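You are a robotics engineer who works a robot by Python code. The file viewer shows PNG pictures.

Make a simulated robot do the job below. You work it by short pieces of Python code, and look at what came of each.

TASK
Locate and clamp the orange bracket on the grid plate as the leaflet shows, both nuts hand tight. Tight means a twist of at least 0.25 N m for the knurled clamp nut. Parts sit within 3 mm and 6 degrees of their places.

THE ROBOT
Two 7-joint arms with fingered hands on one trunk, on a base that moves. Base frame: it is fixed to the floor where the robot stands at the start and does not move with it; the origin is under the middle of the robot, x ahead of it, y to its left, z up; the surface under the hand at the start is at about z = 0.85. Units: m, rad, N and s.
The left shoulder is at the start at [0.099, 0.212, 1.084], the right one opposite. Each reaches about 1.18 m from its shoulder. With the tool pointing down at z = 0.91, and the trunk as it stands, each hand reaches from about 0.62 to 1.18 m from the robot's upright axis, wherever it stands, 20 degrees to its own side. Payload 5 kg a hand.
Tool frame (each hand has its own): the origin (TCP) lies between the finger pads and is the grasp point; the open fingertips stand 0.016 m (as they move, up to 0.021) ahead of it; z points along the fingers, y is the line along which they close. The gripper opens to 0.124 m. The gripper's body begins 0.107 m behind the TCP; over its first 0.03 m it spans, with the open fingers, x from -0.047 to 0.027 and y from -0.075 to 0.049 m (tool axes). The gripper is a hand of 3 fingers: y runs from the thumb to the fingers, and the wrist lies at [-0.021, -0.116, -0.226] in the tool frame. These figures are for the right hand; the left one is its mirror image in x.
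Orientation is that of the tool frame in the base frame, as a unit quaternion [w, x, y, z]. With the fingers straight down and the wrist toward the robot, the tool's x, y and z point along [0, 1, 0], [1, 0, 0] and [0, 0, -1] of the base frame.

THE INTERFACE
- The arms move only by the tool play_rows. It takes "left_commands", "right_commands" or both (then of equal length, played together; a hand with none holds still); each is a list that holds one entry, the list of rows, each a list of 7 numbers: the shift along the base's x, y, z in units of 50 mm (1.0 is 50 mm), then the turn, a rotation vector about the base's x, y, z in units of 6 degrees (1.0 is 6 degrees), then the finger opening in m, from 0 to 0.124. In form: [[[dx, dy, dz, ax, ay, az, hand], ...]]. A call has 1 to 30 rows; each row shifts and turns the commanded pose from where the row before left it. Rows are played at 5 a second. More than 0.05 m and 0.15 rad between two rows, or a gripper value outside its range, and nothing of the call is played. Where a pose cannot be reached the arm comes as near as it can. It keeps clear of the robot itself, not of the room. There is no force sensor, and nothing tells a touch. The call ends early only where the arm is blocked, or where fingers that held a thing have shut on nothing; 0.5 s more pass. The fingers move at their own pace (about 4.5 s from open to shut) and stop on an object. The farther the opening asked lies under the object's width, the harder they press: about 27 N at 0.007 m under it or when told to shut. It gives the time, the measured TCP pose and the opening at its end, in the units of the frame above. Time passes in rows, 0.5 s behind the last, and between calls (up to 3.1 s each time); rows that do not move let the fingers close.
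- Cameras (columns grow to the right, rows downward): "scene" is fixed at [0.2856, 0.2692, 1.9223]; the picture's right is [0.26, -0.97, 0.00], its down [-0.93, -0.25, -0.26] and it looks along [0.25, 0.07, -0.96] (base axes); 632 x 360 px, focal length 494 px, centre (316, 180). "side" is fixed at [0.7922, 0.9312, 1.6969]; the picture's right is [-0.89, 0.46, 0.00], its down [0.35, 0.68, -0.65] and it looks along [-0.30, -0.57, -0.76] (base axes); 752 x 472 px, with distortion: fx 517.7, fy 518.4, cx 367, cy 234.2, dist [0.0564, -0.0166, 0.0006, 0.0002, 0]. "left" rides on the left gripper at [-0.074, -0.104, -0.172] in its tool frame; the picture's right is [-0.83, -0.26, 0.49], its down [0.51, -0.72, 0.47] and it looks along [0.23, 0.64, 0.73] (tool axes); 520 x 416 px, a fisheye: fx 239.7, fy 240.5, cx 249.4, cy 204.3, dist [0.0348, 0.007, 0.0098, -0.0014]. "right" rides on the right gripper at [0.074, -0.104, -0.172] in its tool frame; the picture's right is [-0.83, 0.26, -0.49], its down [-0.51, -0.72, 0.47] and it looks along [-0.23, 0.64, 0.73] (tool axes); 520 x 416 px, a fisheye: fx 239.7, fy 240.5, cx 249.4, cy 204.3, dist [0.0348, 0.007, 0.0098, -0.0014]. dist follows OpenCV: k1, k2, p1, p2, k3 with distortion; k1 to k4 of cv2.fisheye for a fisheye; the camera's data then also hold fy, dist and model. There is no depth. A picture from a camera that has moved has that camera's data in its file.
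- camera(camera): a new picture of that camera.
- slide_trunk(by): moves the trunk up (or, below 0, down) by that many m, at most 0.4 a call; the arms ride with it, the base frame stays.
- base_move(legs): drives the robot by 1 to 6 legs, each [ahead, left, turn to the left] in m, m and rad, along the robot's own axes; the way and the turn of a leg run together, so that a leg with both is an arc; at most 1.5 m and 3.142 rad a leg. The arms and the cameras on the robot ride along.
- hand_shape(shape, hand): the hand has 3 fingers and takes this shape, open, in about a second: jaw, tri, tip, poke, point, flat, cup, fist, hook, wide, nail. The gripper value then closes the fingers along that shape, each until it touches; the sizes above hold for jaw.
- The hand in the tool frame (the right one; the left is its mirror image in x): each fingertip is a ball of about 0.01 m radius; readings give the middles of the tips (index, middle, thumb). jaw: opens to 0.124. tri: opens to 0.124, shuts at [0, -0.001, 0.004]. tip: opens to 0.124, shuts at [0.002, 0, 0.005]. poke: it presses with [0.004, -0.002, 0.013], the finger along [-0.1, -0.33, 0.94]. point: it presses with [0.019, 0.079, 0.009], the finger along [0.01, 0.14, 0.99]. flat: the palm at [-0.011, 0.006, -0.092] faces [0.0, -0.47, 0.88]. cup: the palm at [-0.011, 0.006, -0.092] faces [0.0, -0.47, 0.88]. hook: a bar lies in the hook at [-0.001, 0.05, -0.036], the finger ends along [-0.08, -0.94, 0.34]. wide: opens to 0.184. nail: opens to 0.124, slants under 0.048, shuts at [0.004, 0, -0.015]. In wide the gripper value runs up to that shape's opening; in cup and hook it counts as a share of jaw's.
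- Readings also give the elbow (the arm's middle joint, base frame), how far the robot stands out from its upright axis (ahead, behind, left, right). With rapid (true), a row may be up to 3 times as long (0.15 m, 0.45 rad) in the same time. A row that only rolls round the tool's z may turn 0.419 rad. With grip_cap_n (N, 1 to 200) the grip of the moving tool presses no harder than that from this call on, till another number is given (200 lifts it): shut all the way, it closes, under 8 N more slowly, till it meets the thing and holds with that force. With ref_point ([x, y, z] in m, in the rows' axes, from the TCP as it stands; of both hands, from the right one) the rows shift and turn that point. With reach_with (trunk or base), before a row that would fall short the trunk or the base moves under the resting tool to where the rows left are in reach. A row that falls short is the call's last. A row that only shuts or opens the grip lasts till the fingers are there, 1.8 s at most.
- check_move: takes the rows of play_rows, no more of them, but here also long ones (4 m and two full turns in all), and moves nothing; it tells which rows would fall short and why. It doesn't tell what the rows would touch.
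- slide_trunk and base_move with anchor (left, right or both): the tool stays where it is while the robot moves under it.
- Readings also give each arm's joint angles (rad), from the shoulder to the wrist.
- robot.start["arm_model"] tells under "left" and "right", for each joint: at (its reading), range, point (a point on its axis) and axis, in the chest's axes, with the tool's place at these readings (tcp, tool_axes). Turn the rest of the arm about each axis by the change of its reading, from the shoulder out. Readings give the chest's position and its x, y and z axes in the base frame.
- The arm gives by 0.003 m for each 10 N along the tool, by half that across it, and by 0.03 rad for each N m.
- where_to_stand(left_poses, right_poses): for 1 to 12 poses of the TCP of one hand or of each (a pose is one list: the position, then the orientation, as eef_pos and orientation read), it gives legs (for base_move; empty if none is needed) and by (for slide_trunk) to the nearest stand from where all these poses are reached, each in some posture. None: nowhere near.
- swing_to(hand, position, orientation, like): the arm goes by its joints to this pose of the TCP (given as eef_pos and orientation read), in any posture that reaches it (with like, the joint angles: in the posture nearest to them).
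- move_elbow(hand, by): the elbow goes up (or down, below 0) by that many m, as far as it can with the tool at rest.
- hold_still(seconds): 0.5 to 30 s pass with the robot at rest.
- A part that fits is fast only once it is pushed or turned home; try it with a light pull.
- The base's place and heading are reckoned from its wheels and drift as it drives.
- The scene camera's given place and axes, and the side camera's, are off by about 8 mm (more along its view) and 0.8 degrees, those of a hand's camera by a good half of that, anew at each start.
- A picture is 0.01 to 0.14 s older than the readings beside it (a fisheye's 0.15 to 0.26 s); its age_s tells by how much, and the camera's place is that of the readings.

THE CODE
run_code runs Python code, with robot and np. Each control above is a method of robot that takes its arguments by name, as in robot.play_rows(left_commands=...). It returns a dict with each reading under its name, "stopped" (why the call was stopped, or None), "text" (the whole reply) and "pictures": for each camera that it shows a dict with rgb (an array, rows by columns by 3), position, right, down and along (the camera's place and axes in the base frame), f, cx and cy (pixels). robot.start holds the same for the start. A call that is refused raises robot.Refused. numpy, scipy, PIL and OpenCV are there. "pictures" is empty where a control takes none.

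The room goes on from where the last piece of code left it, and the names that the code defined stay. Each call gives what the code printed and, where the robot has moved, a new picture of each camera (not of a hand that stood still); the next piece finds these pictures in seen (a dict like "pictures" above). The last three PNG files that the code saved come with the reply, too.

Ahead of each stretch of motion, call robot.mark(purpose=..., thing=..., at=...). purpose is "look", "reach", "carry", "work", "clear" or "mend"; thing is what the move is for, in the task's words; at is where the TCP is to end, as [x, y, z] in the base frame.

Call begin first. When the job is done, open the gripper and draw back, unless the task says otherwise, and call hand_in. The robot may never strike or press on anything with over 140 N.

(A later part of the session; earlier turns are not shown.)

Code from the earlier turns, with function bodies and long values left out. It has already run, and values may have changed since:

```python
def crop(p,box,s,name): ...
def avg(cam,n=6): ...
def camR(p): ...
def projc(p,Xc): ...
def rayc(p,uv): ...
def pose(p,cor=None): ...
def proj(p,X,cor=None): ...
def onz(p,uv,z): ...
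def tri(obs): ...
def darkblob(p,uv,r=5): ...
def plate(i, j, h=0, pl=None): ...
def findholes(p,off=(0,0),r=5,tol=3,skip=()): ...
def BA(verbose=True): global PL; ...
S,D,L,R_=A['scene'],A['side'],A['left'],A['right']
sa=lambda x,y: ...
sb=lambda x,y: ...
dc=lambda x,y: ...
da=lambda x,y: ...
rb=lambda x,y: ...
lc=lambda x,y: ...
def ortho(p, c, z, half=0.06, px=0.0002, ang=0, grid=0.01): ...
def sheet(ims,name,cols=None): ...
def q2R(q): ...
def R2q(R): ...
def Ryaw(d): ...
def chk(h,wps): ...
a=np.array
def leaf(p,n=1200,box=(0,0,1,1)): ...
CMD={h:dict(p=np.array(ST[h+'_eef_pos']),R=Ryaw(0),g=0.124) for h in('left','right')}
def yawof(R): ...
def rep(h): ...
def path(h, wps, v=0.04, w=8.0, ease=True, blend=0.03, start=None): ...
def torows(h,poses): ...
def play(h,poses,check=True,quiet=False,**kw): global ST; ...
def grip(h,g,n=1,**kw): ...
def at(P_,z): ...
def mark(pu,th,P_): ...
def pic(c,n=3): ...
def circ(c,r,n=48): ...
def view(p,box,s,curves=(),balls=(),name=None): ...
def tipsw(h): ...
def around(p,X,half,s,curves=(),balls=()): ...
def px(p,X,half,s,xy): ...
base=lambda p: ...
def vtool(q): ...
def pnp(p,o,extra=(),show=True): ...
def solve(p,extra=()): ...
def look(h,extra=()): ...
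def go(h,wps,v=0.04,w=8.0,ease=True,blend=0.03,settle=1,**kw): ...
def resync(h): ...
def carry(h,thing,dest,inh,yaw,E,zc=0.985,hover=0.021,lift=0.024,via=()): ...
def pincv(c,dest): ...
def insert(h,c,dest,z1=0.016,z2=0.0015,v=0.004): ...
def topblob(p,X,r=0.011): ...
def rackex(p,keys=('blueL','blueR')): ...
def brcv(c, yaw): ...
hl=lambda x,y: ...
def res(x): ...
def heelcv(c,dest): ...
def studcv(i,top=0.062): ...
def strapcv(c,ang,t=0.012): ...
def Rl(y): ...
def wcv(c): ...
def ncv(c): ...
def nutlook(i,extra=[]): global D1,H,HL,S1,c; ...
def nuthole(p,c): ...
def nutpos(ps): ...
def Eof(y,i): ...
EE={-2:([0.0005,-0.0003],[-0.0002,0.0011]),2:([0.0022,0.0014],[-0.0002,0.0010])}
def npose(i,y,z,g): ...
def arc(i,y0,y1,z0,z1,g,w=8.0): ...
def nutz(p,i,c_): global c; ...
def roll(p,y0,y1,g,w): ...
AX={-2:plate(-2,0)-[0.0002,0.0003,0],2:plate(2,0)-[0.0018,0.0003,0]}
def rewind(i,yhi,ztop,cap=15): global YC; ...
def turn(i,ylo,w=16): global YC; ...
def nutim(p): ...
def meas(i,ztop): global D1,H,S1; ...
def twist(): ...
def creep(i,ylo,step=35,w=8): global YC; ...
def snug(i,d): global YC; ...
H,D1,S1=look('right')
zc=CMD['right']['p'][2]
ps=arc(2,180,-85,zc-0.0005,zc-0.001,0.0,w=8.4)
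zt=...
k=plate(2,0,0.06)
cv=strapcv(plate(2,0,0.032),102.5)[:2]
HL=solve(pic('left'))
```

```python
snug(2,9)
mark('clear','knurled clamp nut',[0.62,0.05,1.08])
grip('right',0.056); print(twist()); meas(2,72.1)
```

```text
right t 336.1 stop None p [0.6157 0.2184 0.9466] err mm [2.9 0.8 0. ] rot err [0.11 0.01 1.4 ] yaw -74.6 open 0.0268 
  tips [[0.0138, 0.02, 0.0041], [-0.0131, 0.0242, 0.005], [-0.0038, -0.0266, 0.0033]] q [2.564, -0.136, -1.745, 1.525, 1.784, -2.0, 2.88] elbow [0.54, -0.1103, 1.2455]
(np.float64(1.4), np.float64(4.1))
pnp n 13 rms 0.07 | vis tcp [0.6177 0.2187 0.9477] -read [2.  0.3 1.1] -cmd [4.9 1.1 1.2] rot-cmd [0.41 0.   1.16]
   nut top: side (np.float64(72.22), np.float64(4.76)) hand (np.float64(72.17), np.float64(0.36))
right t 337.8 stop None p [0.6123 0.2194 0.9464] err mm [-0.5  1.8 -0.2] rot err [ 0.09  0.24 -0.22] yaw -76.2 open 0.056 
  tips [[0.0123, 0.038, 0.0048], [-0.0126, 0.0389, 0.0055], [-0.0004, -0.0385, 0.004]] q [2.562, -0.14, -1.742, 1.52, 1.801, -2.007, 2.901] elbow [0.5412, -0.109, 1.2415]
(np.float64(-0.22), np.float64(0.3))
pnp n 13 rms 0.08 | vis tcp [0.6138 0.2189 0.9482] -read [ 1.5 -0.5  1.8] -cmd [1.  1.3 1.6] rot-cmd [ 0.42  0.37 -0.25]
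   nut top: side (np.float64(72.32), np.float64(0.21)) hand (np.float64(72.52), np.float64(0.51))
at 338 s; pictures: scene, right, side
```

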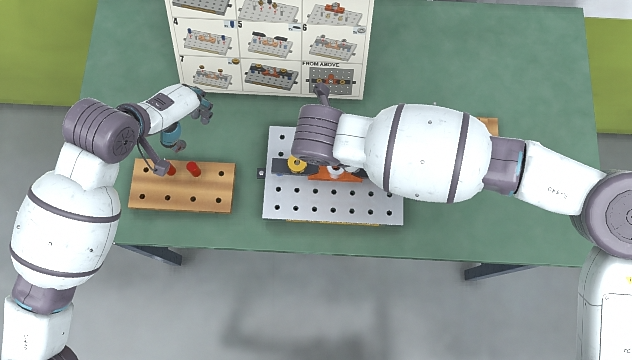

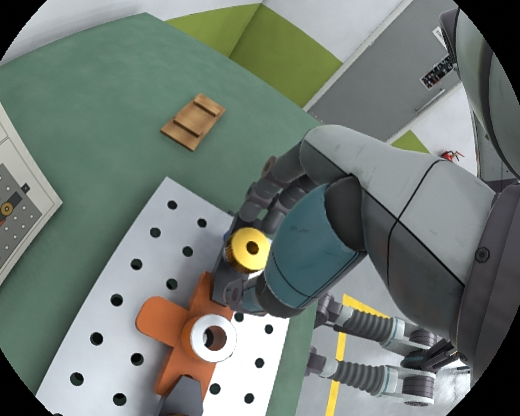

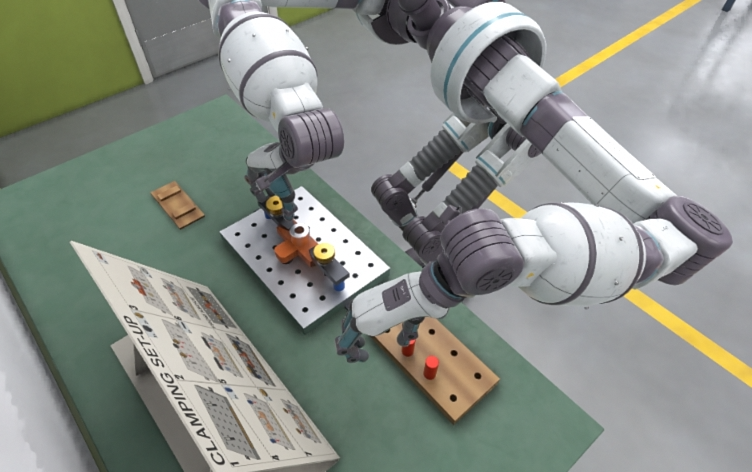

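```python
p0=CMD['right']['p']
go('right',[(at(p0,0.975),-68,None),(at(p0,1.0),-55,None),(a([0.62,0.03,1.08]),0,0.08)],settle=1)
H,D1,S1=look('right'); HL=solve(pic('left'))
cv=strapcv(plate(2,0,0.032),102.5)[:2]+strapcv(plate(-2,0,0.032),-77.5)[:2]+brcv(plate(0,0,0.012),12.5)[:1]+brcv(plate(0,0,0.012),12.5)[3:]+[circ(plate(i,0,0.072),0.02) for i in(-2,2)]
k=plate(0,0,0.04)
sheet([around(S1,k,70,6,cv),around(D1,k,70,6,cv),around(HL,k,84,5,cv),view(H,(0,100,210,310),4,cv)],'a.png',2)
print([nutz(D1,i,plate(i,0,0.072)) for i in(-2,2)])
sheet([S['rgb'],S1['rgb']],'b.png')
```

```text
right t 340.6 stop None p [0.6191 0.033  1.0796] err mm [-0.9  3.  -0.4] rot err [-0.32 -0.16 -0.16] yaw -0.2 open 0.0775 
  tips [[0.0123, 0.0485, 0.0051], [-0.0111, 0.0488, 0.0049], [-0.0001, -0.05, 0.0042]] q [2.674, 0.546, -1.543, 2.126, 1.41, -1.6, 1.576] elbow [0.4765, -0.4317, 1.2825]
pnp n 14 rms 0.06 | vis tcp [0.6217 0.0309 1.0807] -read [ 2.6 -2.1  1.1] -cmd [1.7 0.9 0.7] rot-cmd [ 0.02  0.33 -0.37]
pnp n 21 rms 0.05 | vis tcp [0.5846 0.5997 0.9681] -read [ 2.6  0.  -1. ] -cmd [ 4.6 -0.3 -1.9] rot-cmd [-0.2   0.43 -0.13]
[(np.float64(72.87), np.float64(0.37)), (np.float64(72.22), np.float64(0.14))]
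at 341 s; pictures: scene, right, side, a.png, b.png
```

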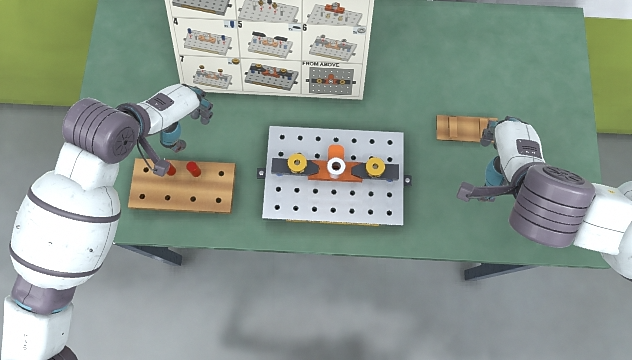

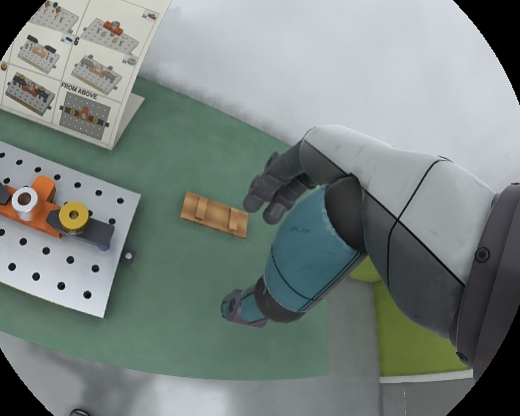

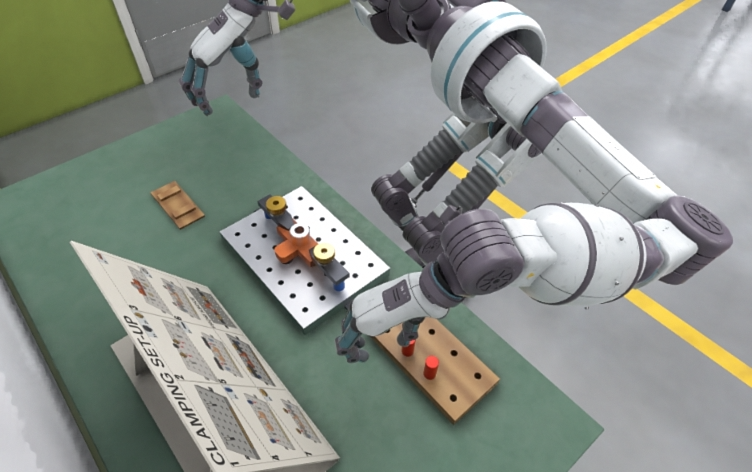

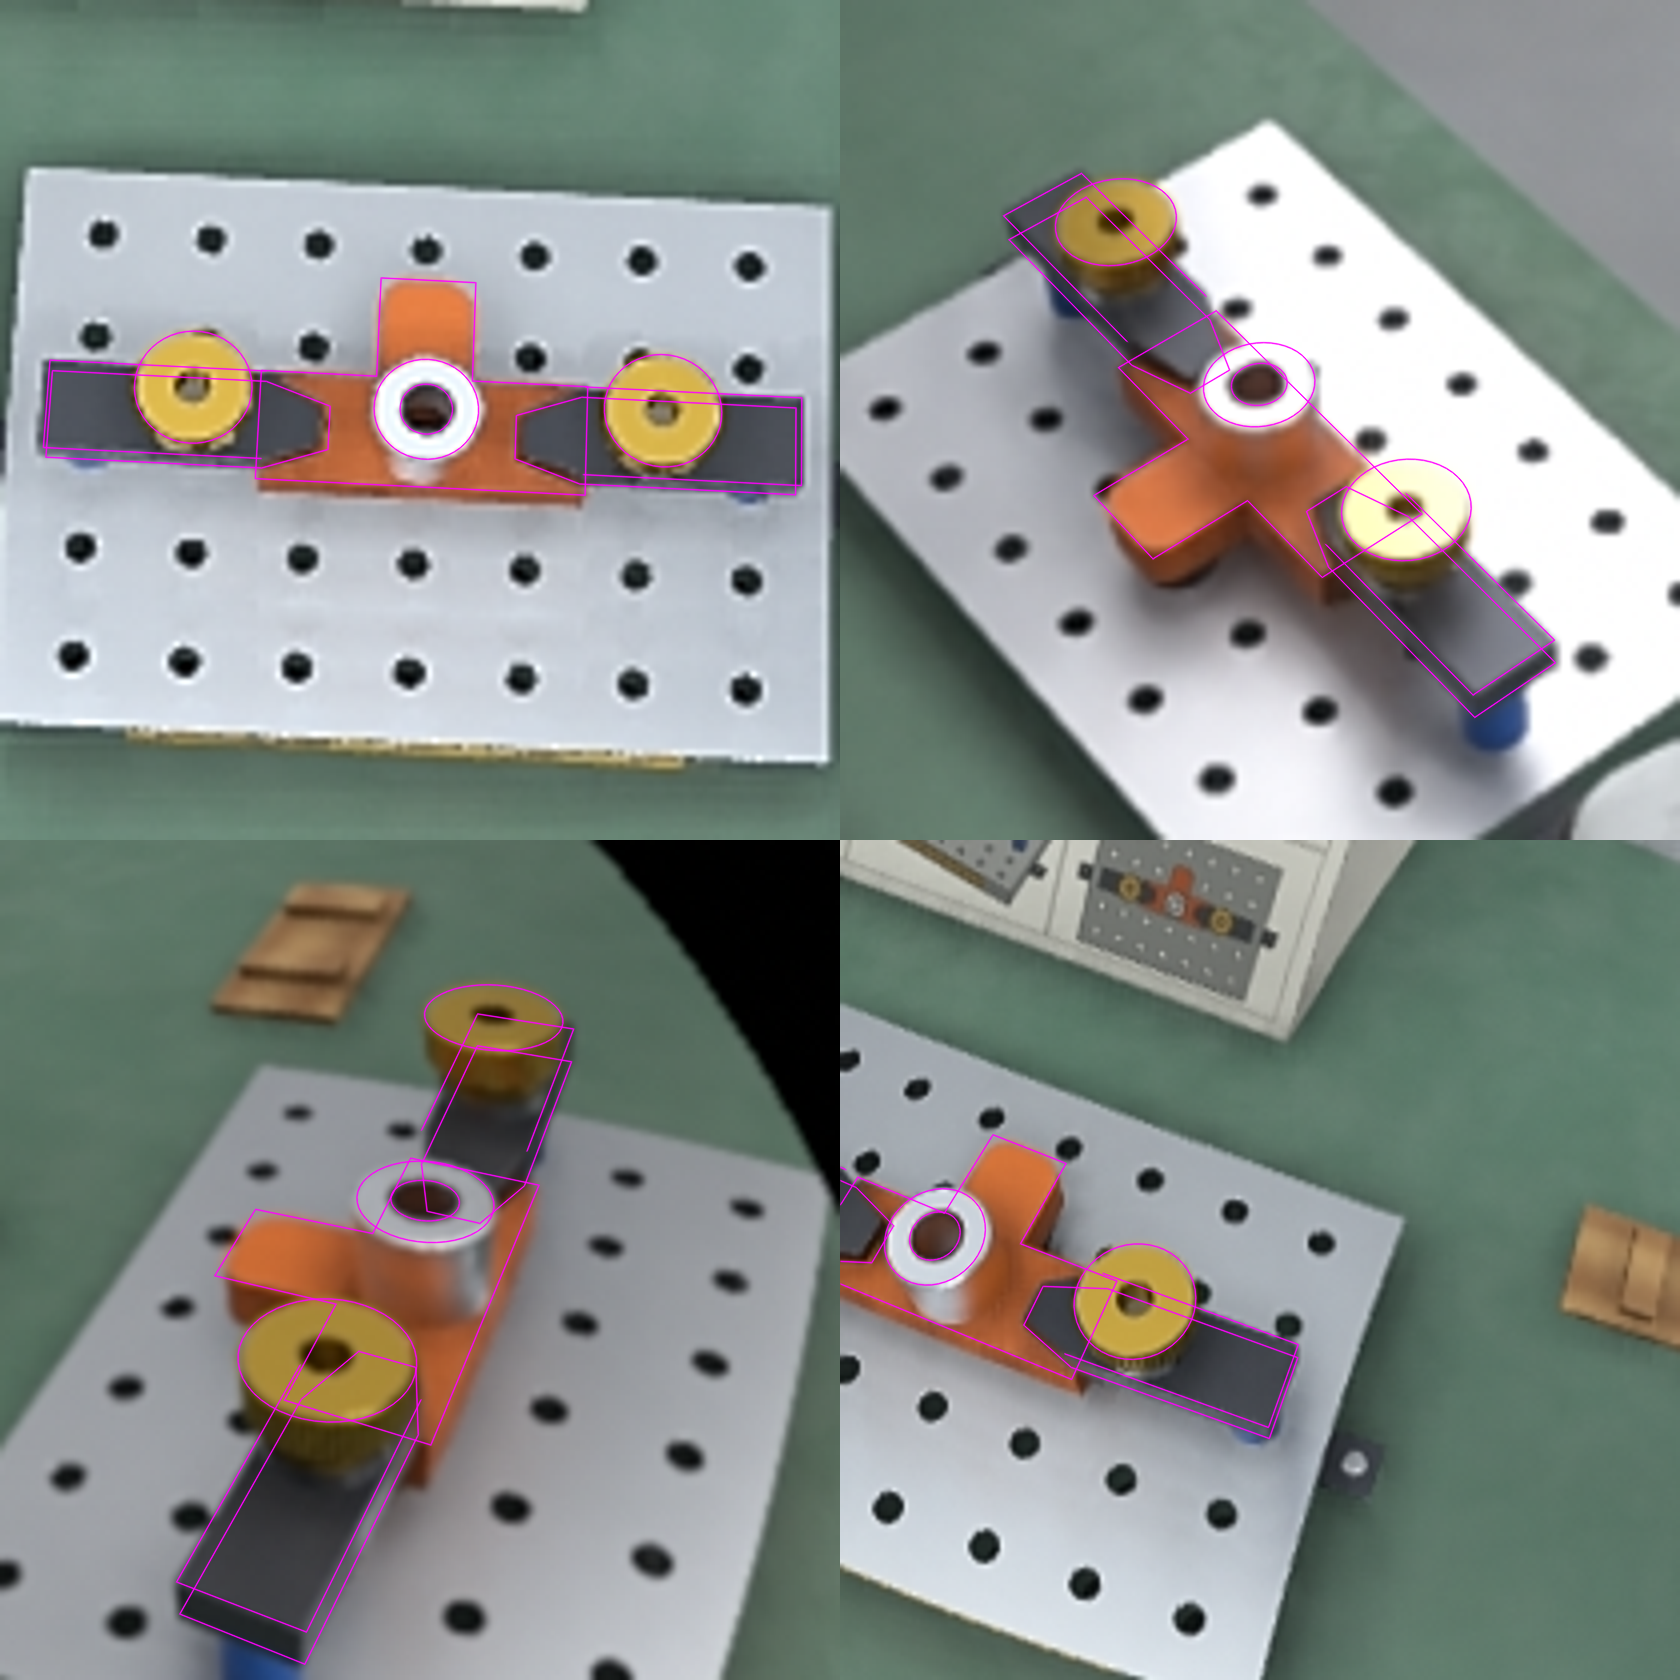

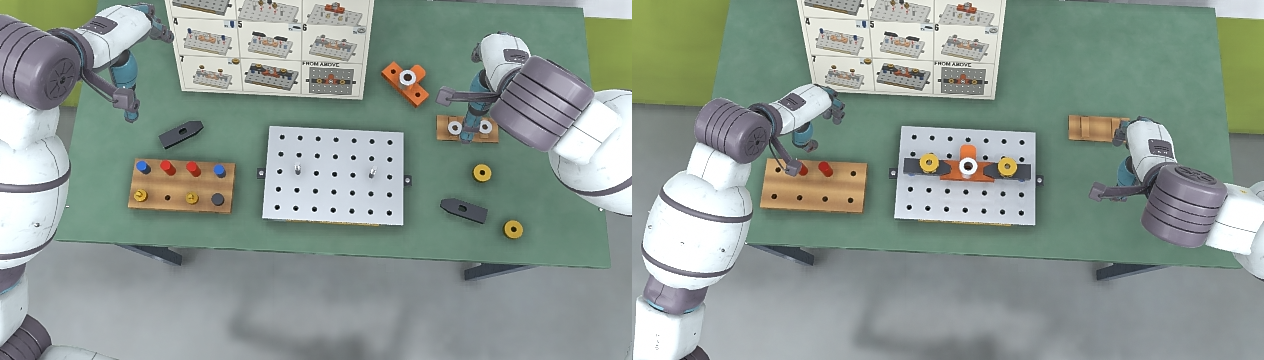

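Request:
hand_in()

```text
Handed in.
```

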